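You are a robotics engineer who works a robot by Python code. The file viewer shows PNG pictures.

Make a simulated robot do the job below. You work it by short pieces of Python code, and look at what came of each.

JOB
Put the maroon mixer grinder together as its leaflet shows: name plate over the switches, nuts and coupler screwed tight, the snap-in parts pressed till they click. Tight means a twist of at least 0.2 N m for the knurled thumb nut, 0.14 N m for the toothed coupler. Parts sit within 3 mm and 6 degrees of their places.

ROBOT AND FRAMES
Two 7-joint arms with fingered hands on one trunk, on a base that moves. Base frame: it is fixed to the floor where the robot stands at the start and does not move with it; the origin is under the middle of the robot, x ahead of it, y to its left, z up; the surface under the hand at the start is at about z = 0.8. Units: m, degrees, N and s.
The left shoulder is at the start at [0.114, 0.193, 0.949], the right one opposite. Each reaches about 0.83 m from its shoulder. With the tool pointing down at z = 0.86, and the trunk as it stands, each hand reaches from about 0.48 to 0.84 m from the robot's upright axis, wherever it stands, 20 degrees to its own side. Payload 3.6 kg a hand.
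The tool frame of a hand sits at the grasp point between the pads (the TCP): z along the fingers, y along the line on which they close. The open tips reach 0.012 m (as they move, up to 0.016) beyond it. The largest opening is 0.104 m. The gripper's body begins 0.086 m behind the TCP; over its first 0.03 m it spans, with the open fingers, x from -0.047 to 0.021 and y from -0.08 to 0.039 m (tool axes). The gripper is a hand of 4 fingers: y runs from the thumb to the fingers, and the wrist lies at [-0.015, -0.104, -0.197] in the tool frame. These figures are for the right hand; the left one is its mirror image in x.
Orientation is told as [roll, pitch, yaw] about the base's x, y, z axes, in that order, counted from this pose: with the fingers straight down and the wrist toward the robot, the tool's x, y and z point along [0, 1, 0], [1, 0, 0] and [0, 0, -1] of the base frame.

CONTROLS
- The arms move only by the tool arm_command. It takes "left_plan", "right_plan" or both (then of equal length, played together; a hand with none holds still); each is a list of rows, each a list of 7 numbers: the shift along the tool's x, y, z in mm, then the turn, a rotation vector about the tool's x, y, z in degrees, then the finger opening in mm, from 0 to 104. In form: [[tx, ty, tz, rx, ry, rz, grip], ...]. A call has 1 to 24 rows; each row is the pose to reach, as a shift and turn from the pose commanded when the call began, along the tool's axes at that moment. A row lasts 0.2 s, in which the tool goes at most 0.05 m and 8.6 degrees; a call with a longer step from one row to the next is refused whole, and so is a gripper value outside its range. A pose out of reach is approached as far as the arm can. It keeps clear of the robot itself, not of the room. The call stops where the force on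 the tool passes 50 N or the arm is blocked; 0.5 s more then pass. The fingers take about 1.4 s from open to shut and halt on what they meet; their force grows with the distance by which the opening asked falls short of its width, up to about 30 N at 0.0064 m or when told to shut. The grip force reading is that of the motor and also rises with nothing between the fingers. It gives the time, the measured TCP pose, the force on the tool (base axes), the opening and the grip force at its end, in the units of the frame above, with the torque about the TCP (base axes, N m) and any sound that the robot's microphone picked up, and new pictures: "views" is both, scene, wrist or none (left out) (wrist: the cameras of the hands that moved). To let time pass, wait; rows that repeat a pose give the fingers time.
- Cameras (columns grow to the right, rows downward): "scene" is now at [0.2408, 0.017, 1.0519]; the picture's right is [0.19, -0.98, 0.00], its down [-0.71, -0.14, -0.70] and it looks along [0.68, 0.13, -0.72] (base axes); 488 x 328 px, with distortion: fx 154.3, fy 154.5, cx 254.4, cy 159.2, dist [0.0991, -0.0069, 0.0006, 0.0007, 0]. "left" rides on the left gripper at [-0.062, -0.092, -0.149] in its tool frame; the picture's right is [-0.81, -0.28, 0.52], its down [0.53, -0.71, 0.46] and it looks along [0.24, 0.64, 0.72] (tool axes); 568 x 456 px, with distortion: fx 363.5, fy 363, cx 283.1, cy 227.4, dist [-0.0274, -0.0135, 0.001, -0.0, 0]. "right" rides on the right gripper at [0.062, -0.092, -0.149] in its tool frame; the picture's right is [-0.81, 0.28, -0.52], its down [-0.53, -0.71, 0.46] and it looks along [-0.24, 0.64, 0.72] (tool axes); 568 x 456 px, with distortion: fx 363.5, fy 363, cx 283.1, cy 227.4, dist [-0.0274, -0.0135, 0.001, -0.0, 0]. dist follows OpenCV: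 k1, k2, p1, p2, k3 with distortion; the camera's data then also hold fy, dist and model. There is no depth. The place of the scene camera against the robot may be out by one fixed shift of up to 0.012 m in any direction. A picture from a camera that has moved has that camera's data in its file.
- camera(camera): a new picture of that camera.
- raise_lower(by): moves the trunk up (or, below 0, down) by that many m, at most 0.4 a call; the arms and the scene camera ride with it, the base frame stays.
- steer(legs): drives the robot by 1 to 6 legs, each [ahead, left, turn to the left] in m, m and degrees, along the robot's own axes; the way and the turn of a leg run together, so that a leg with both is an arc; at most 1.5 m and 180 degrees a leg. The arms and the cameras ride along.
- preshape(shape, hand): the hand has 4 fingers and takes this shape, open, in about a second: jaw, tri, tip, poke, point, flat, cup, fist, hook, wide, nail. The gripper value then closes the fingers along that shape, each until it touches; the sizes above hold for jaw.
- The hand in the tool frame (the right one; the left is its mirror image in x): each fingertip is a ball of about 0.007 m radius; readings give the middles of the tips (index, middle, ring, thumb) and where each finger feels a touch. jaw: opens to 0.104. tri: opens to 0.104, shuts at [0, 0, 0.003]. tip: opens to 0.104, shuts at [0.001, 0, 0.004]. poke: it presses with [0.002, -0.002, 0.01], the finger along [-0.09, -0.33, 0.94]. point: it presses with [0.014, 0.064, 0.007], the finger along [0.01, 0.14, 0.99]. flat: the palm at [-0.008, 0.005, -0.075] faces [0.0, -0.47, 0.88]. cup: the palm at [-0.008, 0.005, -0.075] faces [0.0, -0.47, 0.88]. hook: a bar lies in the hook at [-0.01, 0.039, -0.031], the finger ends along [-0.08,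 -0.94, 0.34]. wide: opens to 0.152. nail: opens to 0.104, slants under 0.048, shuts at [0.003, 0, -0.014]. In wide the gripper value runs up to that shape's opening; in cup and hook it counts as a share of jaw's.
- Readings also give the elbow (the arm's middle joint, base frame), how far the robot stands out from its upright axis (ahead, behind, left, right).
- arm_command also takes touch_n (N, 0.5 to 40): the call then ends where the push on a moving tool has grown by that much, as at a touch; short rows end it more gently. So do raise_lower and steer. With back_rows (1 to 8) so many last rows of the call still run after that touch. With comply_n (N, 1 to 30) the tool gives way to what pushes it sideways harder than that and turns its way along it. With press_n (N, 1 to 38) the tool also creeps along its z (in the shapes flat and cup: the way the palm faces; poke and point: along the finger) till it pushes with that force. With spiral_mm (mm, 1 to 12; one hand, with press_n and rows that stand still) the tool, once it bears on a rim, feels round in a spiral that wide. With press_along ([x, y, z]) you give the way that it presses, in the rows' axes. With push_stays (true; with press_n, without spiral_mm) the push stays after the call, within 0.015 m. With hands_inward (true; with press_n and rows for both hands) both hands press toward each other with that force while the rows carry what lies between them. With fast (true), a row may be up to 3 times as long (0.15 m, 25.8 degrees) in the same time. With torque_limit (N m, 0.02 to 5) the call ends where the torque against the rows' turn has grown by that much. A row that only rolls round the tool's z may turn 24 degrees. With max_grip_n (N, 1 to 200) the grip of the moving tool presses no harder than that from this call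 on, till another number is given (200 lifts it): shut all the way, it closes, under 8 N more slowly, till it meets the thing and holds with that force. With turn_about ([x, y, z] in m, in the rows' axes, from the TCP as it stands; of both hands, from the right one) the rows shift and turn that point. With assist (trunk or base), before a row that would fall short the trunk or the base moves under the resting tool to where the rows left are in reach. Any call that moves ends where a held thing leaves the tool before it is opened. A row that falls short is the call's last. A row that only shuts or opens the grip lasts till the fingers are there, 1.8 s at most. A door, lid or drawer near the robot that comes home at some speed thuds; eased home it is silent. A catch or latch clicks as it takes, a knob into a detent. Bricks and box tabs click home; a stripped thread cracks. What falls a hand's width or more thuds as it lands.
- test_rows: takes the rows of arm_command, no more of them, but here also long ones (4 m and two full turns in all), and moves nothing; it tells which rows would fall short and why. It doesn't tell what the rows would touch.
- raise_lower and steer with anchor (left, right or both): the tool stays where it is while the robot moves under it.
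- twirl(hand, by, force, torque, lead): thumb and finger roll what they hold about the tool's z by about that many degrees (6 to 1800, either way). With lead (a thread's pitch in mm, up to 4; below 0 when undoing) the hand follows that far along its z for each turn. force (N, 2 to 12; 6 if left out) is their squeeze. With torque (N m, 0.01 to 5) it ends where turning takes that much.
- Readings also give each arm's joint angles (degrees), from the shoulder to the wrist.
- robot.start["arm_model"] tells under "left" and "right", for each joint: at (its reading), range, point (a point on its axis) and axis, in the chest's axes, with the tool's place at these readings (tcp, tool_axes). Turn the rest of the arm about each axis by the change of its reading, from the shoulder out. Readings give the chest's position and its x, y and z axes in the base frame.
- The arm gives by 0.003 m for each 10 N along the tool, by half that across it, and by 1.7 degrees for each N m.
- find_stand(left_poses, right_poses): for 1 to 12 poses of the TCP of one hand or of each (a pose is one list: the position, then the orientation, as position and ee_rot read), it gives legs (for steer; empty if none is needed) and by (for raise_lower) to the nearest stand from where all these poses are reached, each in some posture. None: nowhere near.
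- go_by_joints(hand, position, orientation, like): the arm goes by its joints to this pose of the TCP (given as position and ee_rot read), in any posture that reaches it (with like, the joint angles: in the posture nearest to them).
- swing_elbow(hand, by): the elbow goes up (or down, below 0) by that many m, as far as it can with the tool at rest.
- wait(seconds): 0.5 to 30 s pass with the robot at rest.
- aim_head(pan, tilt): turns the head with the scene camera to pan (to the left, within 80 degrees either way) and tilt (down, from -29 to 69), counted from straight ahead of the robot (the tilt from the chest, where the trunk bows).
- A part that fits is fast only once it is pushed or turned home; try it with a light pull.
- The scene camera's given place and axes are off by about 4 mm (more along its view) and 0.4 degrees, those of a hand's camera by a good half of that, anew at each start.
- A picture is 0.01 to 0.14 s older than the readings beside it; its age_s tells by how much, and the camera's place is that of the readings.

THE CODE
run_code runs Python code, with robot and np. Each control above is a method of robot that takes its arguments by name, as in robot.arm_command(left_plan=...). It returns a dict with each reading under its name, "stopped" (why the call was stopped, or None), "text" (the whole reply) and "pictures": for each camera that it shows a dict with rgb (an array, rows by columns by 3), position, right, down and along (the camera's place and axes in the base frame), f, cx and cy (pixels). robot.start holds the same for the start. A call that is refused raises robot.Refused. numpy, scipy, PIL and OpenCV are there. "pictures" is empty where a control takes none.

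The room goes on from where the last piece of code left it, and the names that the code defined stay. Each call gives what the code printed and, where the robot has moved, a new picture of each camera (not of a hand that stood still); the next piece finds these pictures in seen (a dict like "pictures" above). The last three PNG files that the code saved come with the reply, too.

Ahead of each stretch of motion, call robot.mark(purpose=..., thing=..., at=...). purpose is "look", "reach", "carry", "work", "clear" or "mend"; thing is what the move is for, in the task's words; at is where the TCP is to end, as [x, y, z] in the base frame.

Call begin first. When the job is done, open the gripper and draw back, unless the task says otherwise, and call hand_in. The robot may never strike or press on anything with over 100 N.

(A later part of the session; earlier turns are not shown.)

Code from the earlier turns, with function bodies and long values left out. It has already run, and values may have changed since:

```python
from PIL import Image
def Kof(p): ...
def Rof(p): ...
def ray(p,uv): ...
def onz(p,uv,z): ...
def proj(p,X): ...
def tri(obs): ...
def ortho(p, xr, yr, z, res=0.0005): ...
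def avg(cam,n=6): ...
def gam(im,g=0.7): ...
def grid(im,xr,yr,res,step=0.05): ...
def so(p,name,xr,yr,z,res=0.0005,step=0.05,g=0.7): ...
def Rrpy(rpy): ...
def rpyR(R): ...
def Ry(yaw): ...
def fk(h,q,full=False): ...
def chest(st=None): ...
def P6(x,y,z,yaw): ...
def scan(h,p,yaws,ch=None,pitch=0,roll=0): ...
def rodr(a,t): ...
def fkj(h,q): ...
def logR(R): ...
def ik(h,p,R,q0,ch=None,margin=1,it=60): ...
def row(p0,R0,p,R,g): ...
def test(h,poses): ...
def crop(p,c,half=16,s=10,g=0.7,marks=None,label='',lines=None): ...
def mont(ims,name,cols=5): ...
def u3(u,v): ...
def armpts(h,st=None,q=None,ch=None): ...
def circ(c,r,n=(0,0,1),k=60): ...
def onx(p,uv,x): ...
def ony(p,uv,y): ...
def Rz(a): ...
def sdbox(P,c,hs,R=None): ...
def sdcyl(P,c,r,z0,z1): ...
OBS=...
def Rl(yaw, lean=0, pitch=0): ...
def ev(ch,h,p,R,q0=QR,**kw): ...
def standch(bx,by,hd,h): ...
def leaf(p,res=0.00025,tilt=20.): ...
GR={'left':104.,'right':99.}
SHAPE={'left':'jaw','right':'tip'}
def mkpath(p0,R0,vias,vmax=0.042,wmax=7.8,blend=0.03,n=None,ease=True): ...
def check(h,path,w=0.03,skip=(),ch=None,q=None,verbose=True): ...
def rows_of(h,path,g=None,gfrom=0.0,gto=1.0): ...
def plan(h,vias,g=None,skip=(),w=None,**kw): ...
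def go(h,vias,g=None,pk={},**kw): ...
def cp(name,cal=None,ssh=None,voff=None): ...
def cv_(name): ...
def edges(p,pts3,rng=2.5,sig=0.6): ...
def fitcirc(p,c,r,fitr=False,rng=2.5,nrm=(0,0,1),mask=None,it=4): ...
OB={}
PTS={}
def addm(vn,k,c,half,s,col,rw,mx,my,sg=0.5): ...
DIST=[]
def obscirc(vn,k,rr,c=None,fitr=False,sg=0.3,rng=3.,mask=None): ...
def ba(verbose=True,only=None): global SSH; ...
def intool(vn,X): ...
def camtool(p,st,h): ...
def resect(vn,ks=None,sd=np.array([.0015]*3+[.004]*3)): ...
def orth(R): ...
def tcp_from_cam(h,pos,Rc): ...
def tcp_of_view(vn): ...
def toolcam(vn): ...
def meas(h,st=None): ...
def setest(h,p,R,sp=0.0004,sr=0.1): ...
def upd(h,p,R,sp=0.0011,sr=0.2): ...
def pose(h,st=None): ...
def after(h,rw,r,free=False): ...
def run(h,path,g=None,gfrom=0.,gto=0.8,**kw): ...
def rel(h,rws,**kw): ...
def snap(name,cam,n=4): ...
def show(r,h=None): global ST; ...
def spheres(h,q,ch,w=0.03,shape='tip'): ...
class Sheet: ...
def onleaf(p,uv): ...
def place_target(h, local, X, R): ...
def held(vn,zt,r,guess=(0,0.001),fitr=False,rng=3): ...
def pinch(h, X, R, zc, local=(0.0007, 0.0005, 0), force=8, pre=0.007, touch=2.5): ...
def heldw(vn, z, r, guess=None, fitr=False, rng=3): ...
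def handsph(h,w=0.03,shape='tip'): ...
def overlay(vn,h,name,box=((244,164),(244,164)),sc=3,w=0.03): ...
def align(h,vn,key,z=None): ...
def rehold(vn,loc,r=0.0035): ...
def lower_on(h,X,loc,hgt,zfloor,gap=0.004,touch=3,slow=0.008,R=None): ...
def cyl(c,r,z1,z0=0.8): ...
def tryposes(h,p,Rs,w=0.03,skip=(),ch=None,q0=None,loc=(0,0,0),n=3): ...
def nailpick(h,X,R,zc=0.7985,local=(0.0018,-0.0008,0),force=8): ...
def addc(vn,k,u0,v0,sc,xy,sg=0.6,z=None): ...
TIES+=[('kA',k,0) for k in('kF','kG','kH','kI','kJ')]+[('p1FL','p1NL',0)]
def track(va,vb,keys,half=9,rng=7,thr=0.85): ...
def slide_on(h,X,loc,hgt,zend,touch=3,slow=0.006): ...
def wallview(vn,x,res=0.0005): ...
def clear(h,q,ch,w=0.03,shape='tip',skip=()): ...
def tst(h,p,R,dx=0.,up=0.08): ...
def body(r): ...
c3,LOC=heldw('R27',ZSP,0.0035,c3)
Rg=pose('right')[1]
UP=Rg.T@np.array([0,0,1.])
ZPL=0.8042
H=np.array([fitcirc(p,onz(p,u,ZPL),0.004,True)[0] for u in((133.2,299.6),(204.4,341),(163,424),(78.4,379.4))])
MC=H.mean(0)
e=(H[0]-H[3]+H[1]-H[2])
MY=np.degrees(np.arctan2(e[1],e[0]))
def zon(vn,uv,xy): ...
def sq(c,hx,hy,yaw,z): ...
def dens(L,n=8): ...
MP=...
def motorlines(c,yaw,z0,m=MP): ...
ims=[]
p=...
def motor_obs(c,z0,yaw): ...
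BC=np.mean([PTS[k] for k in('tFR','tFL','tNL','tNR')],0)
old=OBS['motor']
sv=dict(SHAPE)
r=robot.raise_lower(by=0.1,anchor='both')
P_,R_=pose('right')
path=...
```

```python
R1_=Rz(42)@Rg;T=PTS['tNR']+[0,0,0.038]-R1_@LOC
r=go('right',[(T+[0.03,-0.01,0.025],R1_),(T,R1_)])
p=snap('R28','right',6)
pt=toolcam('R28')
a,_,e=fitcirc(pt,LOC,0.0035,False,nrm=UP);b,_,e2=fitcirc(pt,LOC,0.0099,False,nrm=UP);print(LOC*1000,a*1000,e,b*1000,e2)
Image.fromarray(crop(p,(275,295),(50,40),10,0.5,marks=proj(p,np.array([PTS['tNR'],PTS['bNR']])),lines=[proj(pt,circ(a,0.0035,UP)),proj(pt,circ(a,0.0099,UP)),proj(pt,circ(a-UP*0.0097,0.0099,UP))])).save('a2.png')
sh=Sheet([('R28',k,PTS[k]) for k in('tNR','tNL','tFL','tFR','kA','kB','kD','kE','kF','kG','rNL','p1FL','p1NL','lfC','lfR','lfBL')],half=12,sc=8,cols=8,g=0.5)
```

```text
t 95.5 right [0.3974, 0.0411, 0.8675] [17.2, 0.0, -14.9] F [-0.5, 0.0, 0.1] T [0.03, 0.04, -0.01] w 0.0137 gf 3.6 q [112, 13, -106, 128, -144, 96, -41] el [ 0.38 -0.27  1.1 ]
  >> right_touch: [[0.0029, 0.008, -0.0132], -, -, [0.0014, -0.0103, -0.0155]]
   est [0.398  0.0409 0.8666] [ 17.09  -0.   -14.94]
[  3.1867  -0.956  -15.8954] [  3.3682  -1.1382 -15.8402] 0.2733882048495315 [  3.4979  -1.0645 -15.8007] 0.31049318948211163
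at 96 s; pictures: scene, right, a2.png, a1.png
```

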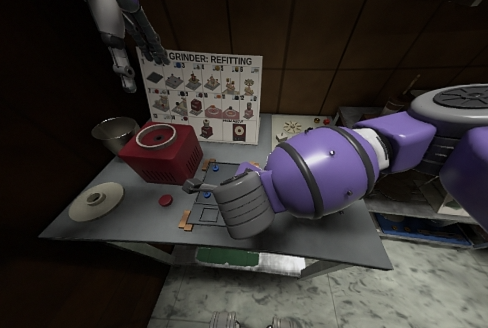

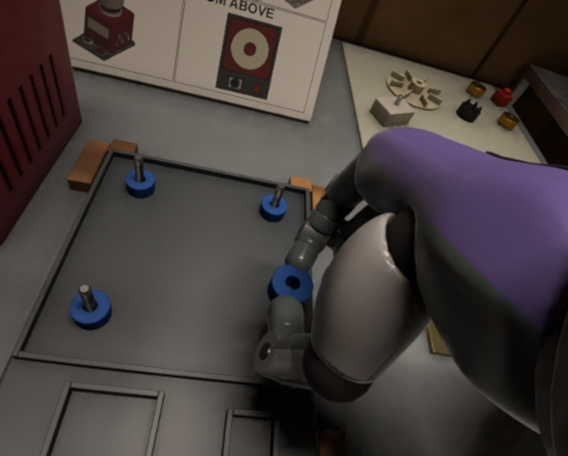

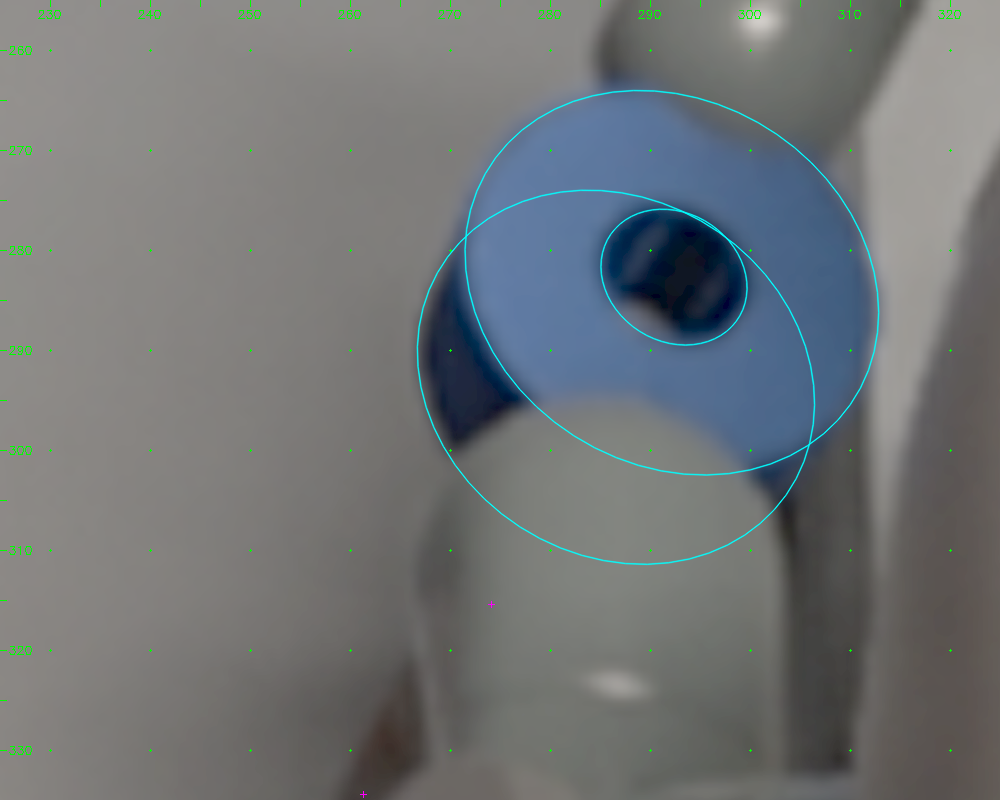

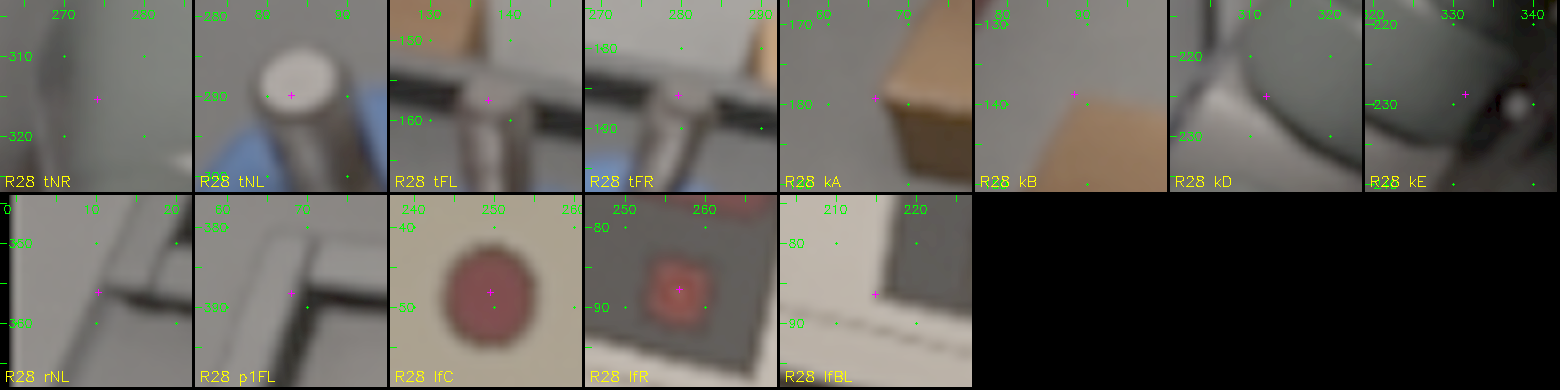

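```python
sh.pick([(298,80,.3),(493,89,.7),(681,95,.7),(883,97,.8),(1076,96,.8),(101,288,.6),(304,285,.6),(490,296,.3),(679,292),(881,295)])
DIST+=[(a,b,0.0982,0.00015) for a,b in(('tFR','tFL'),('tFL','tNL'),('tNL','tNR'),('tNR','tFR'))]+[(a,b,0.0982*2**.5,0.00015) for a,b in(('tFR','tNL'),('tFL','tNR'))]
ba(only=['R28'])
setest('right',*tcp_of_view('R28'),0.0002,0.05)
LOC=(a+b)/2;X=PTS['tNR'].copy()
R_=pose('right')[1];T=X+[0,0,0.005+0.0097]-R_@LOC
r=go('right',[(T,R_)],pk=dict(vmax=0.015))
p=snap('R29','right');track('R28','R29',['tNL','kA','kB','rNL','p1FL','lfC','lfR','lfBL'])
P_,R_=pose('right');print('offset world',((X-(P_+R_@LOC))*1000).round(2))
```

```text
left [ 0.8  -0.43 -2.15] [-0.06  0.1  -0.03] sd [1.3 1.3 1.2] [0.15 0.17 0.15]
right [-0.21  1.59  2.19] [-0.12 -0.1  -0.01] sd [0.7 0.7 0.8] [0.1  0.11 0.1 ]
scene [1.15 0.33 0.61] [-0.24  0.4  -0.23] sd [3.4 2.9 3.2] [0.2  0.2  0.16]
ssh [ 0.5015 -1.1893  1.3789]
R22 rms 0.35 [-0.3  0.1  0.4] [-0.12  0.07 -0.01] [('tNL', array([-0.3, -1.4]))]
R28 rms 0.27 [-0.7  0.1  0.1] [ 0.01 -0.07  0.01] []
R4 rms 0.27 [0.6 0.  0.1] [0.01 0.15 0.05] [('mNL', array([-0.9, -0.4]))]
R6 rms 0.43 [-0.3 -0.2  0.2] [ 0.03 -0.06  0.11] [('bFL', array([ 1.1, -0.5])), ('mNL', array([0.9, 0.4]))]
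S0 rms 0.38 [ 0.3 -0.1  0.1] [-0.03  0.09 -0.03] [('kD', array([ 0.5, -0.9]))]
S3 rms 0.42 [-0.1  0.1 -0. ] [ 0.   -0.07 -0.02] [('p1NL', array([-0.1,  1.6]))]
b1 [ 0.5942 -0.1669  0.8309]~0.9; b2 [ 0.5961 -0.2814  0.8309]~0.9; bFL [0.4947 0.1371 0.8137]~1.1; bFR [0.4955 0.0394 0.8137]~1.1; bNL [0.3972 0.137  0.8137]~1.7; bNR [0.3979 0.0397 0.8137]~1.8; coup [ 0.7349 -0.217   0.8218]~2.0; fan [ 0.7624 -0.1461  0.8204]~1.3; kA [0.4926 0.1873 0.8111]~0.9; kB [0.5376 0.1876 0.8111]~0.9; kC [0.5434 0.1524 0.8111]~0.9; kD [0.493  0.0046 0.8111]~0.8; kE [ 0.4928 -0.0117  0.8111]~0.8; kF [0.3484 0.1878 0.8111]~0.9; kG [0.3486 0.1717 0.8111]~0.8; kH [0.3035 0.1871 0.8111]~0.9; kI [0.2976 0.1517 0.8111]~0.9; kJ [0.2974 0.1706 0.8111]~0.8; knob [ 0.6287 -0.2709  0.8217]~1.0; lfBL [0.6442 0.1039 0.8144]~0.9; lfC [0.6652 0.0778 0.8508]~0.9; lfR [0.6478 0.0633 0.8217]~0.9; lfS [0.8323 0.0025 0.8013]~2.3; lfTL [0.6785 0.1038 0.873 ]~1.0; mFL [ 0.8553 -0.0516  0.8022]~1.3; mNL [ 0.5654 -0.0571  0.8022]~0.8; nA [ 0.631  -0.0932  0.8189]~1.0; nB [ 0.5899 -0.2256  0.8189]~1.0; nC [ 0.743  -0.2844  0.8189]~1.1; nD [ 0.8085 -0.2558  0.8189]~1.5; p1FL [0.3554 0.1336 0.8213]~1.0; p1NL [0.3219 0.1331 0.8213]~1.0; plFL [ 0.5281 -0.0901  0.8041]~0.8; rNL [0.3669 0.1655 0.8204]~1.1; red [ 0.8011 -0.2952  0.8289]~5.5; sp1 [ 0.5846 -0.0749  0.8151]~0.7; sp2 [ 0.6336 -0.1374  0.8151]~0.7; sp3 [ 0.6672 -0.264   0.8151]~0.8; sp4 [ 0.8361 -0.1272  0.8151]~1.0; sw1 [ 0.6591 -0.0851  0.8249]~2.0; swS [ 0.6822 -0.0954  0.8356]~0.8; tFL [0.4954 0.1373 0.8437]~0.8; tFR [0.4956 0.0392 0.8437]~0.8; tNL [0.3971 0.1372 0.8437]~0.8; tNR [0.3974 0.039  0.8437]~0.8; wa [ 0.6365 -0.1802  0.811 ]~1.0
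t 96.6 right [0.3987, 0.0373, 0.8439] [17.2, 0.0, -14.9] F [-0.5, 0.2, 0.3] T [0.0, 0.01, 0.03] w 0.0137 gf 3.9 q [110, 14, -108, 127, -148, 94, -41] el [ 0.38 -0.27  1.09]
  >> right_touch: [[0.0028, 0.0079, -0.0132], -, -, [0.002, -0.0099, -0.0146]]
   est [0.3988 0.0399 0.8424] [ 17.16  -0.02 -14.89]
tracked [('tNL', [-2.8, 2.8], 0.98), ('kA', [-1.8, 2.0], 1.0), ('kB', [-1.8, 2.0], 0.99), ('p1FL', [-2.8, 3.2], 0.99), ('lfC', [-1.2, 1.5], 0.97), ('lfR', [-1.5, 2.2], 0.98), ('lfBL', [-1.5, 1.5], 1.0)]
off [ 0.85 -0.73  0.56] [-0.02 -0.12 -0.03] res px 0.64
offset world [ -1.24   1.01 -15.56]
at 97 s; pictures: scene, right
```

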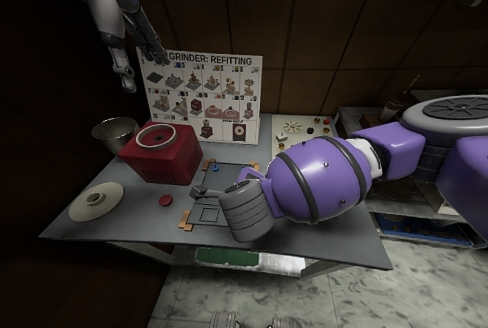

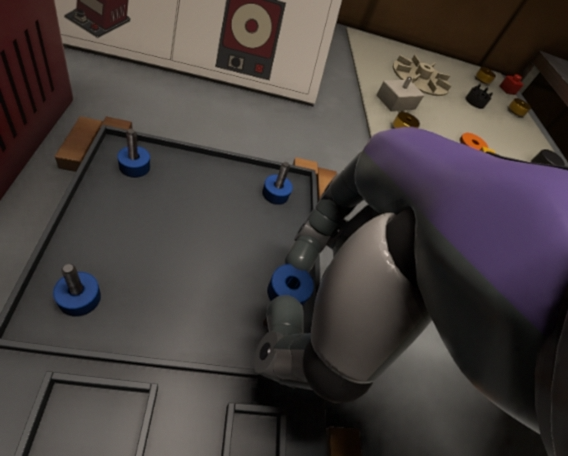

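```python
r=slide_on('right',X,LOC,0.0097,0.8240,touch=2.5)
```

```text
lat [ 0.63 -1.46  0.19] gap 5.9 D 25.6
t 99.1 right [0.3991, 0.041, 0.8167] [17.2, 0.0, -14.9] F [0.7, 0.1, 0.3] T [0.0, 0.03, 0.02] w 0.0137 gf 3.2 q [107, 13, -112, 124, -151, 92, -40] el [ 0.38 -0.27  1.07]
  >> right_touch: [[0.0027, 0.0082, -0.0131], -, -, [0.0017, -0.0094, -0.0146]]
   est [0.3989 0.0401 0.8175] [ 17.18  -0.12 -14.92]
part bottom at 0.8239504536092954
at 99 s; pictures: scene, right
```

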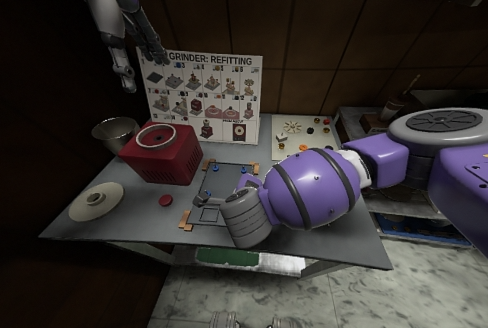

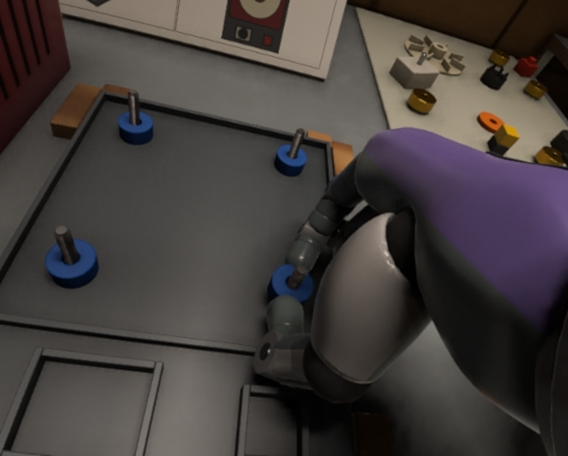

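```python
BC=np.mean([PTS[k] for k in('tFR','tFL','tNL','tNR')],0);e=PTS['tFR']-PTS['tNR']+PTS['tFL']-PTS['tNL'];BY=np.degrees(np.arctan2(e[1],e[0]));print(BC,BY)
sv=dict(SHAPE);SHAPE.update(left='tip',right='tip')
for h,q0 in(('right',None),('left',None)):
    print(h);tryposes(h,(MC[0],MC[1],0.893),[-92,88],w=0.04,skip=('motor',));tryposes(h,(BC[0],BC[1],0.92),[0,-12,12],w=0.04,skip=('motor',))
SHAPE.update(sv)
def tseq(h,vias,g=30):
    P_,R_=pose(h);path=mkpath(P_,R_,vias,vmax=0.08,wmax=20,ease=False,blend=0)
    t=robot.test_rows(**{h+'_plan':[row(P_,R_,a,b,g) for a,b in path]})['text'].split('\n')[0]
    return '%d rows: %s'%(len(path),t[:400])
for yw in(-92,88):
    P_,R_=pose('right')
    print(yw,tseq('right',[(P_+[0,0,0.15],R_),((MC[0],MC[1],0.98),Ry(yw)),((MC[0],MC[1],0.893),Ry(yw)),((MC[0],MC[1],0.96),Ry(yw)),((BC[0],BC[1],0.96),Ry(0)),((BC[0],BC[1],0.915),Ry(0))]))
```

```text
[0.4464 0.0882 0.8437] 0.12838746243270063
right
-92 err 0 0 [(0.11, 'table', 1), (0.129, 'b1', 0), (0.135, 'nB', 0)] [ 121.   23. -102.  103.  -97.  115.   -9.]
88 err 41 18 [(0.095, 'table', 1), (0.113, 'b1', 4), (0.132, 'nB', 4)] [ 144.   44. -147.  111. -164.  -16. -123.]
0 err 0 0 [(0.114, 'housing', 1), (0.137, 'table', 1), (0.194, 'leaflet', 0)] [ 124.    3. -100.  108. -124.   90.  -71.]
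-12 err 0 0 [(0.109, 'housing', 5), (0.137, 'table', 1), (0.195, 'leaflet', 0)] [ 122.   -1.  -98.  104. -123.   99.  -63.]
12 err 0 0 [(0.107, 'housing', 1), (0.137, 'table', 1), (0.195, 'leaflet', 0)] [ 126.    6. -102.  111. -125.   81.  -80.]
left
-92 err 0 0 [(0.073, 'housing', 16), (0.11, 'table', 1), (0.129, 'b1', 13)] [ 97.  14. -72.  91.  82. -68. -22.]
88 err 0 0 [(0.11, 'table', 1), (0.128, 'b1', 4), (0.135, 'nB', 4)] [ 119.  -23. -103.   55.   87. -115.  163.]
0 err 0 0 [(0.085, 'housing', 13), (0.098, 'lwall', 16), (0.137, 'table', 1)] [ 95.  49. -71. 137.  42. -95.  78.]
-12 err 0 0 [(0.083, 'lwall', 16), (0.092, 'housing', 13), (0.137, 'table', 1)] [ 93.  53. -68. 137.  46. -86.  65.]
12 err 0 0 [(0.08, 'housing', 13), (0.117, 'lwall', 16), (0.137, 'table', 1)] [  97.   45.  -74.  136.   41. -105.   91.]
-92 13 rows: every row is in reach
88 14 rows: right hand would fall short: row 6, 7, 8, 9, 10 (row 6: joint 7 at its end (1 is at the shoulder); short by 0.012 m and 6.0 degrees; another posture of the arm reaches the last pose; with assist the robot looks for a place from which the rows are in reach)
at 99 s; pictures: scene
```

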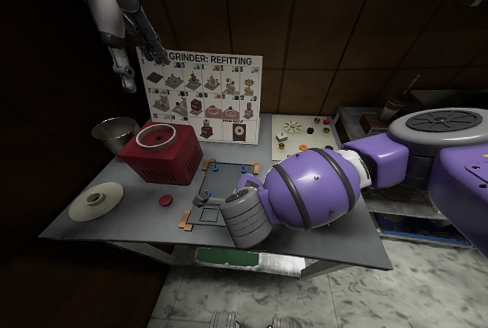

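```python
robot.mark(purpose='clear',thing='blue spacer',at=[0.40,0.03,0.93])
r=rel('right',[[0,0,-0.5,0,0,0,26]])
P_,R_=pose('right')
robot.mark(purpose='reach',thing='motor',at=[MC[0],MC[1],0.89])
r=go('right',[(P_+[0,0,0.05],R_),((0.425,-0.02,0.96),Ry(-50))],g=45,gfrom=0.3)
def shape(h,s):
    r=robot.preshape(shape=s,hand=h);show(r,h);SHAPE[h]=s;GR[h]=min(r[h+'_width']*1000,152 if s=='wide' else 104);print(r[h+'_fingertips']);return r
r=shape('right','tri')
R1_=Ry(-90+MY)
path=plan('right',[((MC[0]-0.01,MC[1]+0.04,0.985),Ry(-80)),((MC[0],MC[1],0.975),R1_),((MC[0],MC[1],0.925),R1_)],g=42,vmax=0.035)
r=run('right',path,g=42);print(r['right_fingertips'])
p=snap('R30','right')
Image.fromarray(crop(p,(284,300),(200,150),4,0.6,lines=[proj(p,l) for l in motorlines(MC,MY,ZPL)])).save('a1.png')
```

```text
t 100.6 right [0.3992, 0.0409, 0.8168] [17.2, 0.0, -14.9] F [0.1, -0.8, -0.2] T [-0.04, 0.0, -0.01] w 0.0255 gf 0.1 q [107, 13, -112, 124, -151, 92, -40] el [ 0.38 -0.27  1.08]
   est [0.3989 0.04   0.8179] [ 17.19  -0.11 -14.92]
t 102.7 right [0.4233, -0.0197, 0.9581] [-0.2, 0.0, -50.0] F [-0.5, 0.3, 1.2] T [0.05, 0.01, 0.01] w 0.0453 gf 0.0 q [135, 6, -101, 112, -96, 109, -28] el [ 0.38 -0.23  1.22]
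   est [ 0.4244 -0.0199  0.9593] [ -0.1  -0.  -50. ]
t 103.6 right [0.4234, -0.0197, 0.9579] [-0.2, 0.0, -49.9] F [-0.3, -0.6, 0.1] T [0.04, 0.0, 0.0] w 0.0917 gf 0.0 q [135, 6, -101, 112, -96, 109, -28] el [ 0.38 -0.23  1.22]
[[0.0084, 0.0568, 0.0028], [-0.0085, 0.0535, 0.0032], [-0.0253, -0.0069, -0.0547], [0.0015, -0.0585, 0.0021]]
check right 9 rows; unreach [] clear [(0.016, 'motor', 'row7', 's4'), (0.109, 'table', 'row8', 's12'), (0.146, 'b1', 'row8', 's0')] q [ 131.   22. -108.  104.  -88.  111.   -9.]
every row is in reach
t 106.7 right [0.4643, -0.1483, 0.9249] [-0.3, 0.1, -92.1] F [-0.3, 0.5, 0.1] T [0.02, -0.02, 0.04] w 0.0416 gf 0.0 q [142, 17, -121, 104, -80, 99, -10] el [ 0.37 -0.29  1.25]
   est [ 0.4641 -0.1487  0.925 ] [ -0.18   0.06 -92.1 ]
[[0.0089, 0.0274, 0.0041], [-0.0092, 0.0291, 0.0038], [-0.0251, -0.0065, -0.0556], [-0.0007, -0.0282, 0.0031]]
at 107 s; pictures: scene, right, a1.png
```

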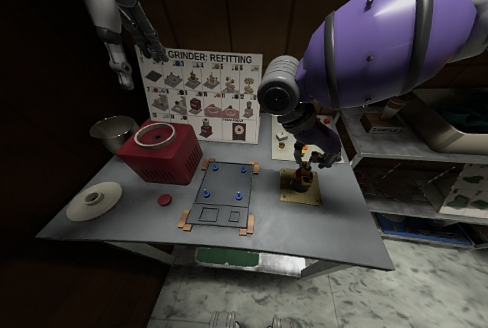

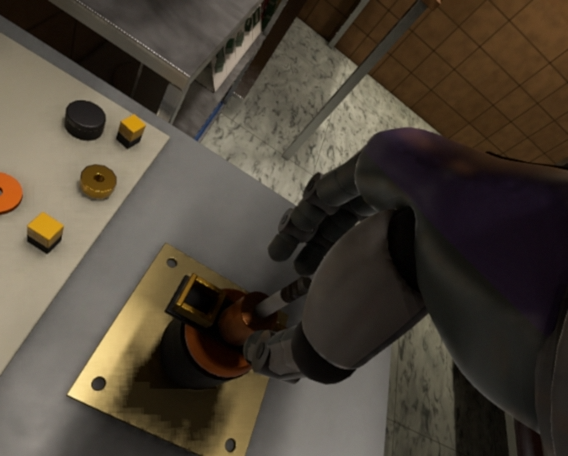

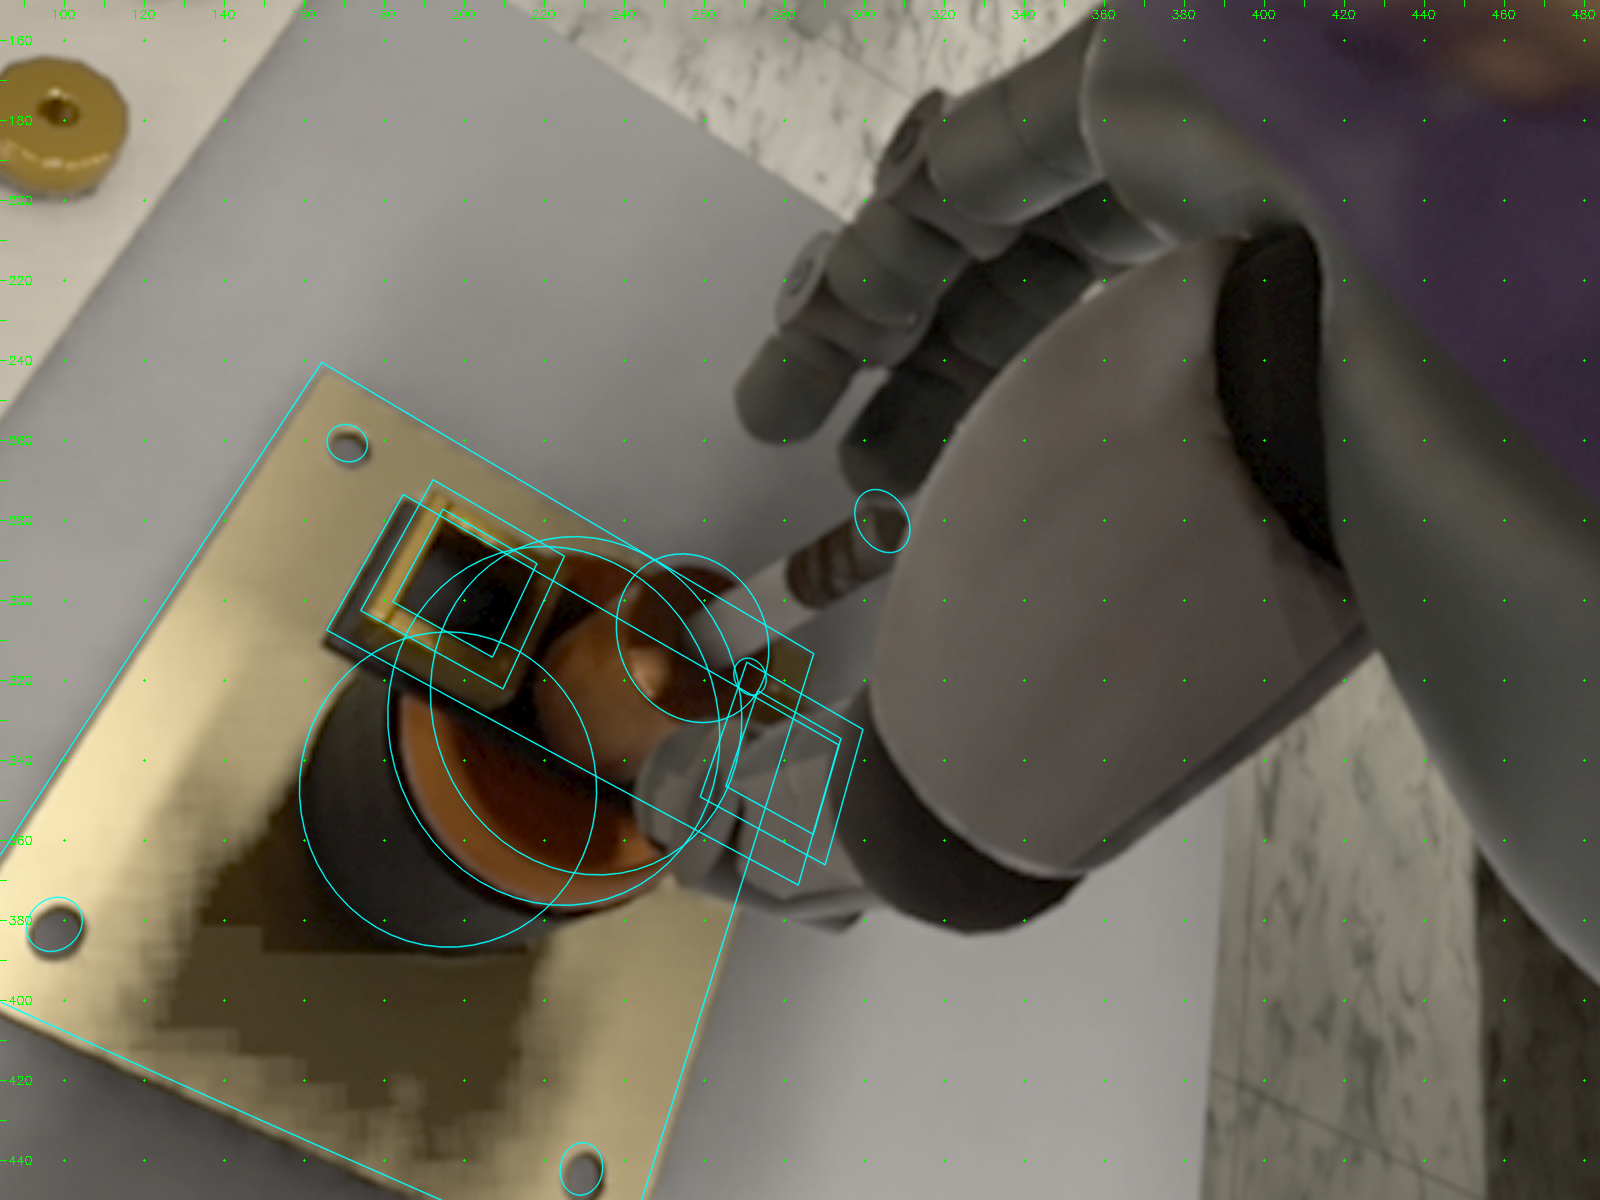

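```python
for i,c in enumerate(H):
    PTS['h%d'%i]=c.copy();obscirc('R1','h%d'%i,0.004,rng=1.5)
ims=[obscirc('R30','h%d'%i,0.004,rng=3.5) for i in(0,1,3)]+[obscirc('R30','nB',0.0124,rng=4),obscirc('R30','knob',0.014,rng=4)]
ims+=[obscirc('R9','h0',0.004,rng=4),obscirc('R16','h0',0.004,rng=5)]
p=cp('R30');ims+=[crop(p,proj(p,PTS[k]),30,5,marks=proj(p,PTS[k]),label=k) for k in('b1','b2')]
mont(ims,'a1.png',5)
OB[('R30','shaft')]=(np.array([304.8,281.5]),0.6);OB[('R1','shaft')]=(np.array([188.4,326.4]),0.3);PTS['shaft']=np.r_[MC[:2],0.9455]
TIES+=[('h0','h%d'%i,0) for i in(1,2,3)]+[('h0','plFL',0)]
ba(only=['R30','R9','R16'])
```

```text
left [ 0.52 -0.32 -2.32] [-0.06  0.07 -0.01] sd [1.3 1.2 1.2] [0.15 0.17 0.15]
right [-0.35  1.28  2.09] [-0.08 -0.11  0.02] sd [0.6 0.6 0.7] [0.09 0.1  0.09]
scene [1.06 0.3  0.64] [-0.23  0.39 -0.22] sd [3.4 2.9 3.2] [0.2  0.19 0.16]
ssh [ 0.409  -0.8292  1.518 ]
R16 rms 0.20 [ 0.  -0.1  0.2] [ 0.14 -0.08 -0.27] []
R22 rms 0.36 [-0.3  0.1  0.4] [-0.12  0.08  0.  ] [('tNL', array([-0.3, -1.5]))]
R30 rms 0.08 [ 0.3 -0.3 -0.3] [-0.09 -0.07  0.02] []
R4 rms 0.28 [0.6 0.1 0.1] [-0.    0.16  0.04] [('mNL', array([-0.9, -0.5]))]
R6 rms 0.43 [-0.4 -0.1  0.2] [ 0.03 -0.06  0.11] [('bFL', array([ 1.1, -0.5])), ('mNL', array([0.9, 0.4]))]
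R9 rms 0.24 [ 0.1 -0.4 -0.5] [ 0.   -0.06 -0.03] []
S3 rms 0.43 [-0.1  0.1 -0. ] [-0.   -0.08 -0.01] [('p1NL', array([-0.1,  1.6]))]
b1 [ 0.5943 -0.1666  0.8308]~0.8; b2 [ 0.5962 -0.281   0.8308]~0.8; bFL [0.4947 0.1376 0.8139]~1.1; bFR [0.4956 0.0399 0.8139]~1.1; bNL [0.3972 0.1375 0.8139]~1.7; bNR [0.398  0.0402 0.8139]~1.7; coup [ 0.735  -0.2166  0.8219]~2.0; fan [ 0.7626 -0.1457  0.8204]~1.3; h0 [ 0.5148 -0.1017  0.8042]~0.8; h1 [ 0.511  -0.1996  0.8042]~0.8; h2 [ 0.4129 -0.1961  0.8042]~0.8; h3 [ 0.4168 -0.0978  0.8042]~0.8; kA [0.4927 0.1878 0.8112]~0.8; kB [0.5376 0.1881 0.8112]~0.8; kC [0.5434 0.1529 0.8112]~0.8; kD [0.493  0.0051 0.8112]~0.8; kE [ 0.4928 -0.0112  0.8112]~0.8; kF [0.3484 0.1883 0.8112]~0.8; kG [0.3486 0.1722 0.8112]~0.8; kH [0.3035 0.1876 0.8112]~0.8; kI [0.2976 0.1522 0.8112]~0.8; kJ [0.2974 0.1711 0.8112]~0.8; knob [ 0.6289 -0.2705  0.8218]~0.9; lfBL [0.6443 0.1044 0.8146]~0.8; lfC [0.6653 0.0783 0.851 ]~0.8; lfR [0.648  0.0638 0.8217]~0.8; lfS [0.8324 0.0029 0.8016]~2.2; lfTL [0.6786 0.1043 0.8732]~0.9; mFL [ 0.8556 -0.0512  0.8023]~1.2; mNL [ 0.5655 -0.0566  0.8023]~0.8; nA [ 0.6312 -0.0927  0.8189]~0.9; nB [ 0.59   -0.2252  0.8189]~0.9; nC [ 0.7431 -0.284   0.8189]~1.0; nD [ 0.8086 -0.2555  0.8189]~1.3; p1FL [0.3554 0.1341 0.8214]~1.0; p1NL [0.3219 0.1335 0.8214]~1.0; plFL [ 0.5281 -0.0896  0.8042]~0.8; rNL [0.3669 0.166  0.8206]~1.1; red [ 0.8011 -0.2947  0.829 ]~5.5; shaft [ 0.4643 -0.1489  0.945 ]~0.9; sp1 [ 0.5847 -0.0744  0.8151]~0.6; sp2 [ 0.6337 -0.1369  0.8151]~0.6; sp3 [ 0.6673 -0.2636  0.8151]~0.7; sp4 [ 0.8363 -0.1268  0.8151]~0.9; sw1 [ 0.6592 -0.0847  0.8249]~1.9; swS [ 0.6823 -0.0949  0.8357]~0.8; tFL [0.4954 0.1378 0.8439]~0.7; tFR [0.4956 0.0397 0.8439]~0.7; tNL [0.3971 0.1377 0.8439]~0.7; tNR [0.3974 0.0395 0.8439]~0.7; wa [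 0.6366 -0.1798  0.8109]~1.0
at 107 s; pictures: a1.png
```

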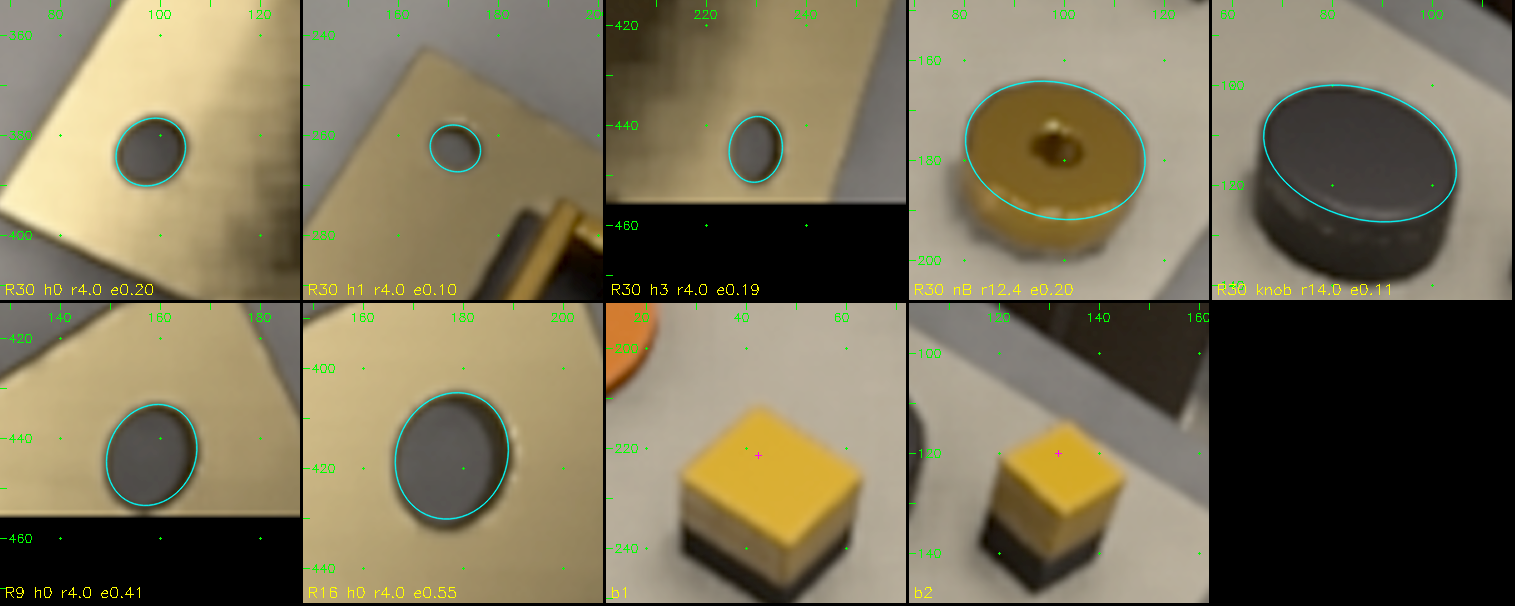

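```python
setest('right',*tcp_of_view('R30'),0.0002,0.05)
MC=np.mean([PTS['h%d'%i] for i in range(4)],0)
T=MC-R1_@np.array([0,0.001,0]);T[2]=0.890
r=go('right',[(T,R1_)],pk=dict(vmax=0.012),touch_n=4)
r=rel('right',[[0,0,0,0,0,0,0]],max_grip_n=200);print(r['right_fingertips'])
p=snap('R31','right')
Image.fromarray(crop(p,(260,300),(200,150),4,0.6,lines=[proj(p,l) for l in motorlines(MC,MY,ZPL)[:5]])).save('a1.png')
```

```text
t 108.5 right [0.4632, -0.1481, 0.8911] [-0.2, 0.1, -92.1] F [-0.3, -0.2, 0.1] T [0.0, 0.01, 0.02] w 0.0422 gf 0.2 q [138, 16, -123, 103, -83, 97, -9] el [ 0.38 -0.29  1.23]
   est [ 0.4639 -0.1478  0.8901] [ -0.02   0.01 -92.11]
t 110.4 right [0.4642, -0.1472, 0.8913] [-0.2, 0.1, -92.0] F [1.8, 1.0, 0.2] T [-0.04, -0.01, 0.06] w 0.0158 gf 29.2 q [138, 16, -123, 103, -83, 97, -9] el [ 0.37 -0.28  1.22]
  >> right_touch: [[0.0059, 0.0115, 0.0041], [-0.0075, 0.0123, 0.005], -, [-0.0008, -0.01, 0.0011]]
   est [ 0.4639 -0.1478  0.8902] [ -0.04   0.02 -92.1 ]
[[0.0097, 0.0138, 0.0037], [-0.0104, 0.0154, 0.0031], [-0.0254, -0.0071, -0.06], [-0.0009, -0.0147, 0.002]]
at 110 s; pictures: scene, right, a1.png
```

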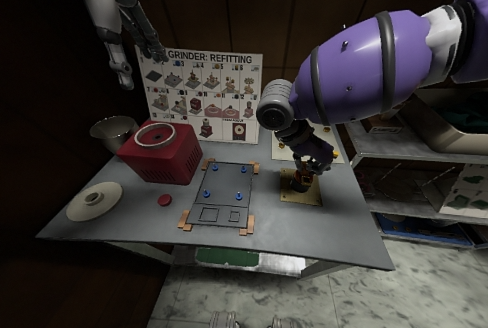

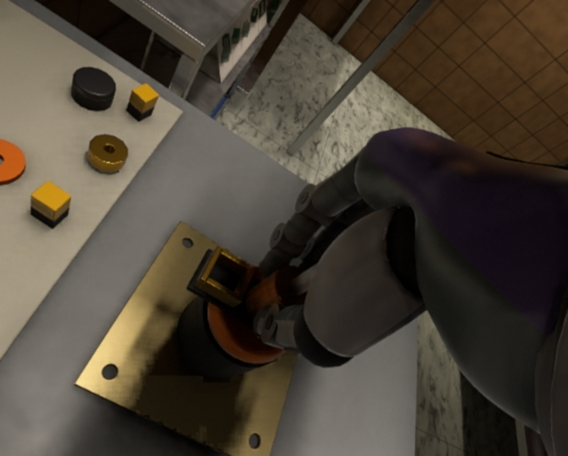

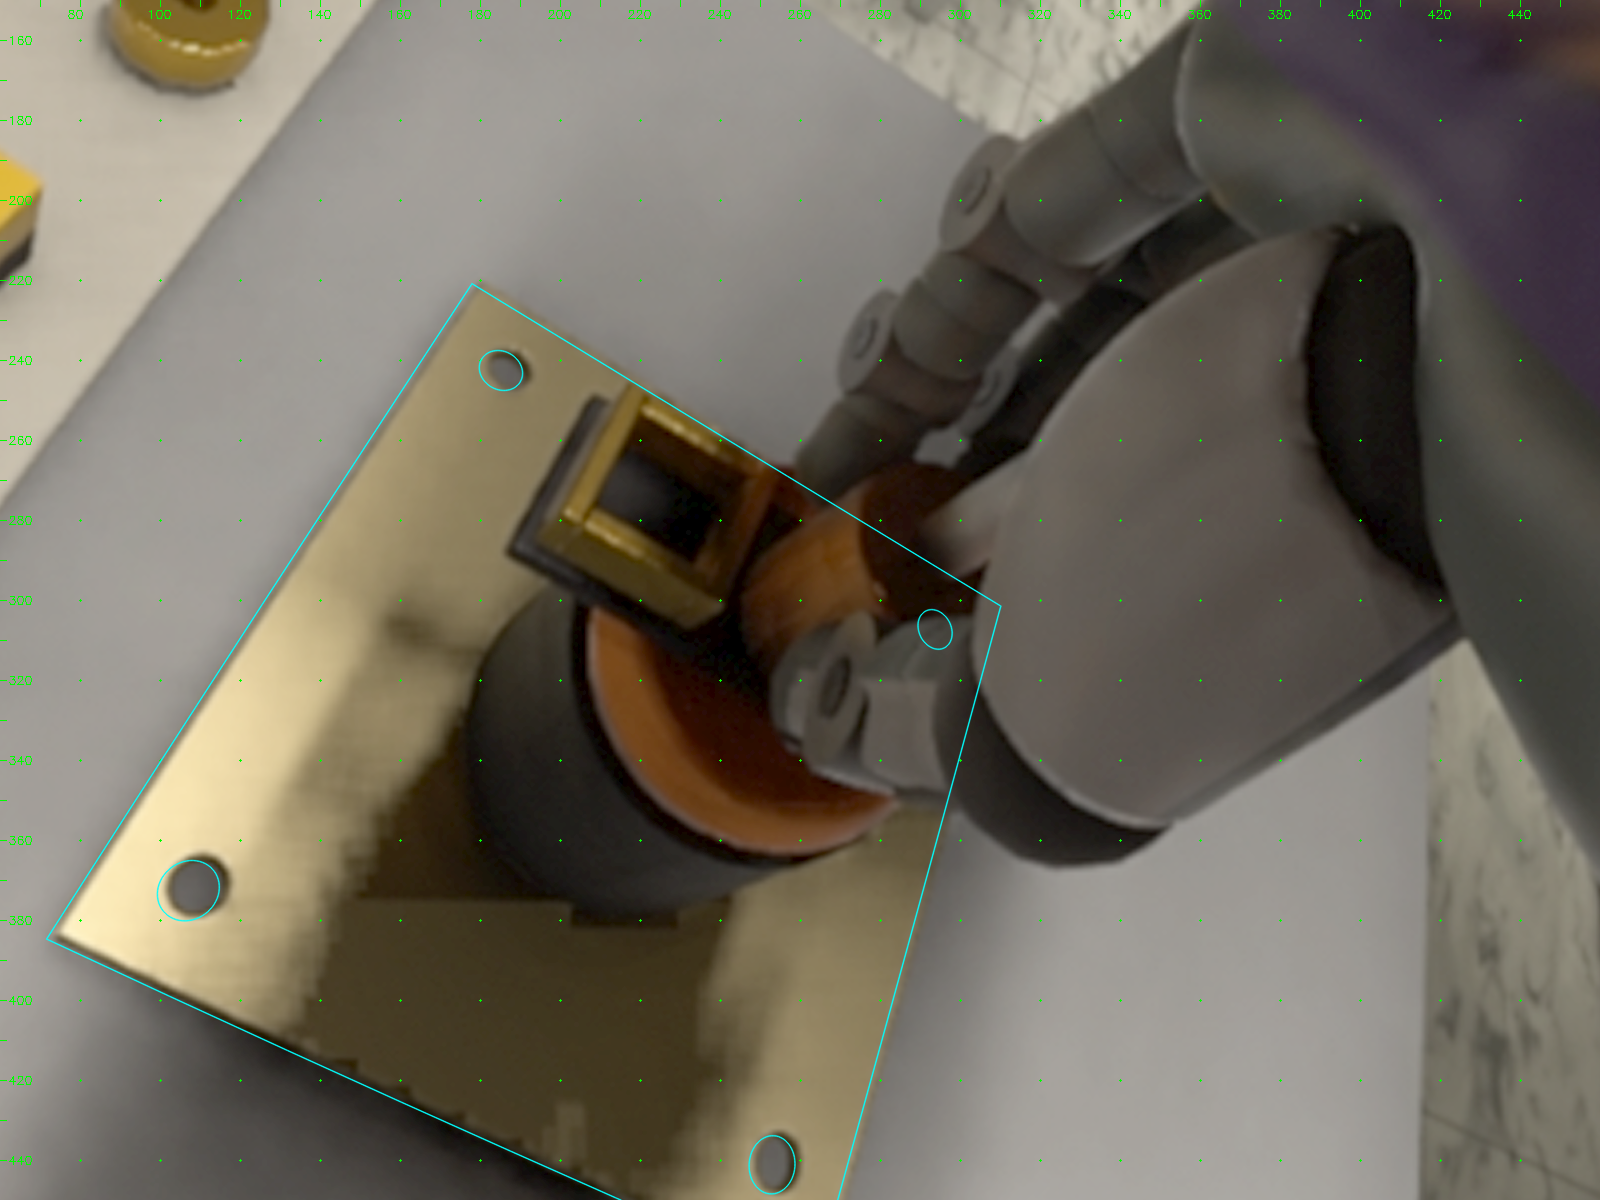

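```python
BC=np.mean([PTS[k] for k in('tFR','tFL','tNL','tNR')],0)
robot.mark(purpose='carry',thing='motor',at=[BC[0],BC[1],0.912])
P_,R_=pose('right');R1_=Ry(BY);T=BC-R1_@np.array([0,0.001,0]);T[2]=0.947
path=plan('right',[(P_+[0,0,0.012],R_),(P_+[0,0,0.066],R_),(T+[0,-0.02,0.012],Ry(-5)),(T,R1_)],skip=('motor',),vmax=0.03,wmax=7)
r=run('right',path)
r=robot.wait(seconds=0.5);show(r,'right')
p=snap('R32','right');l=snap('L4','left')
Image.fromarray(crop(p,(240,300),(220,150),4,0.6,marks=proj(p,np.array([PTS[k] for k in('tFR','tFL','tNL','tNR')])))).save('a1.png')
```

```text
check right 17 rows; unreach [] clear [(0.09, 'table', 'row0', 's12'), (0.118, 'housing', 'row16', 's4'), (0.134, 'b1', 'row0', 's0')] q [ 143.   -1. -110.  109. -110.   76.  -66.]
every row is in reach
STOP: stopped in row 16 (right hand): the held thing left the tool; the commanded pose is now the measured one
t 114.0 right [0.4475, 0.0536, 0.962] [-0.1, -0.5, -12.6] F [0.1, 0.1, -0.7] T [0.02, -0.01, -0.03] w 0.0 gf 15.0 q [146, 1, -110, 111, -104, 82, -57] el [ 0.36 -0.2   1.28]
   est [0.4475 0.0536 0.962 ] [ -0.1  -0.5 -12.6]
t 114.6 right [0.4475, 0.0534, 0.9617] [-0.1, -0.5, -12.5] F [-0.1, -0.6, 0.9] T [0.02, 0.01, -0.03] w 0.0 gf 30.0 q [146, 1, -110, 111, -104, 82, -57] el [ 0.36 -0.2   1.28]
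at 115 s; pictures: scene, right, a1.png
```

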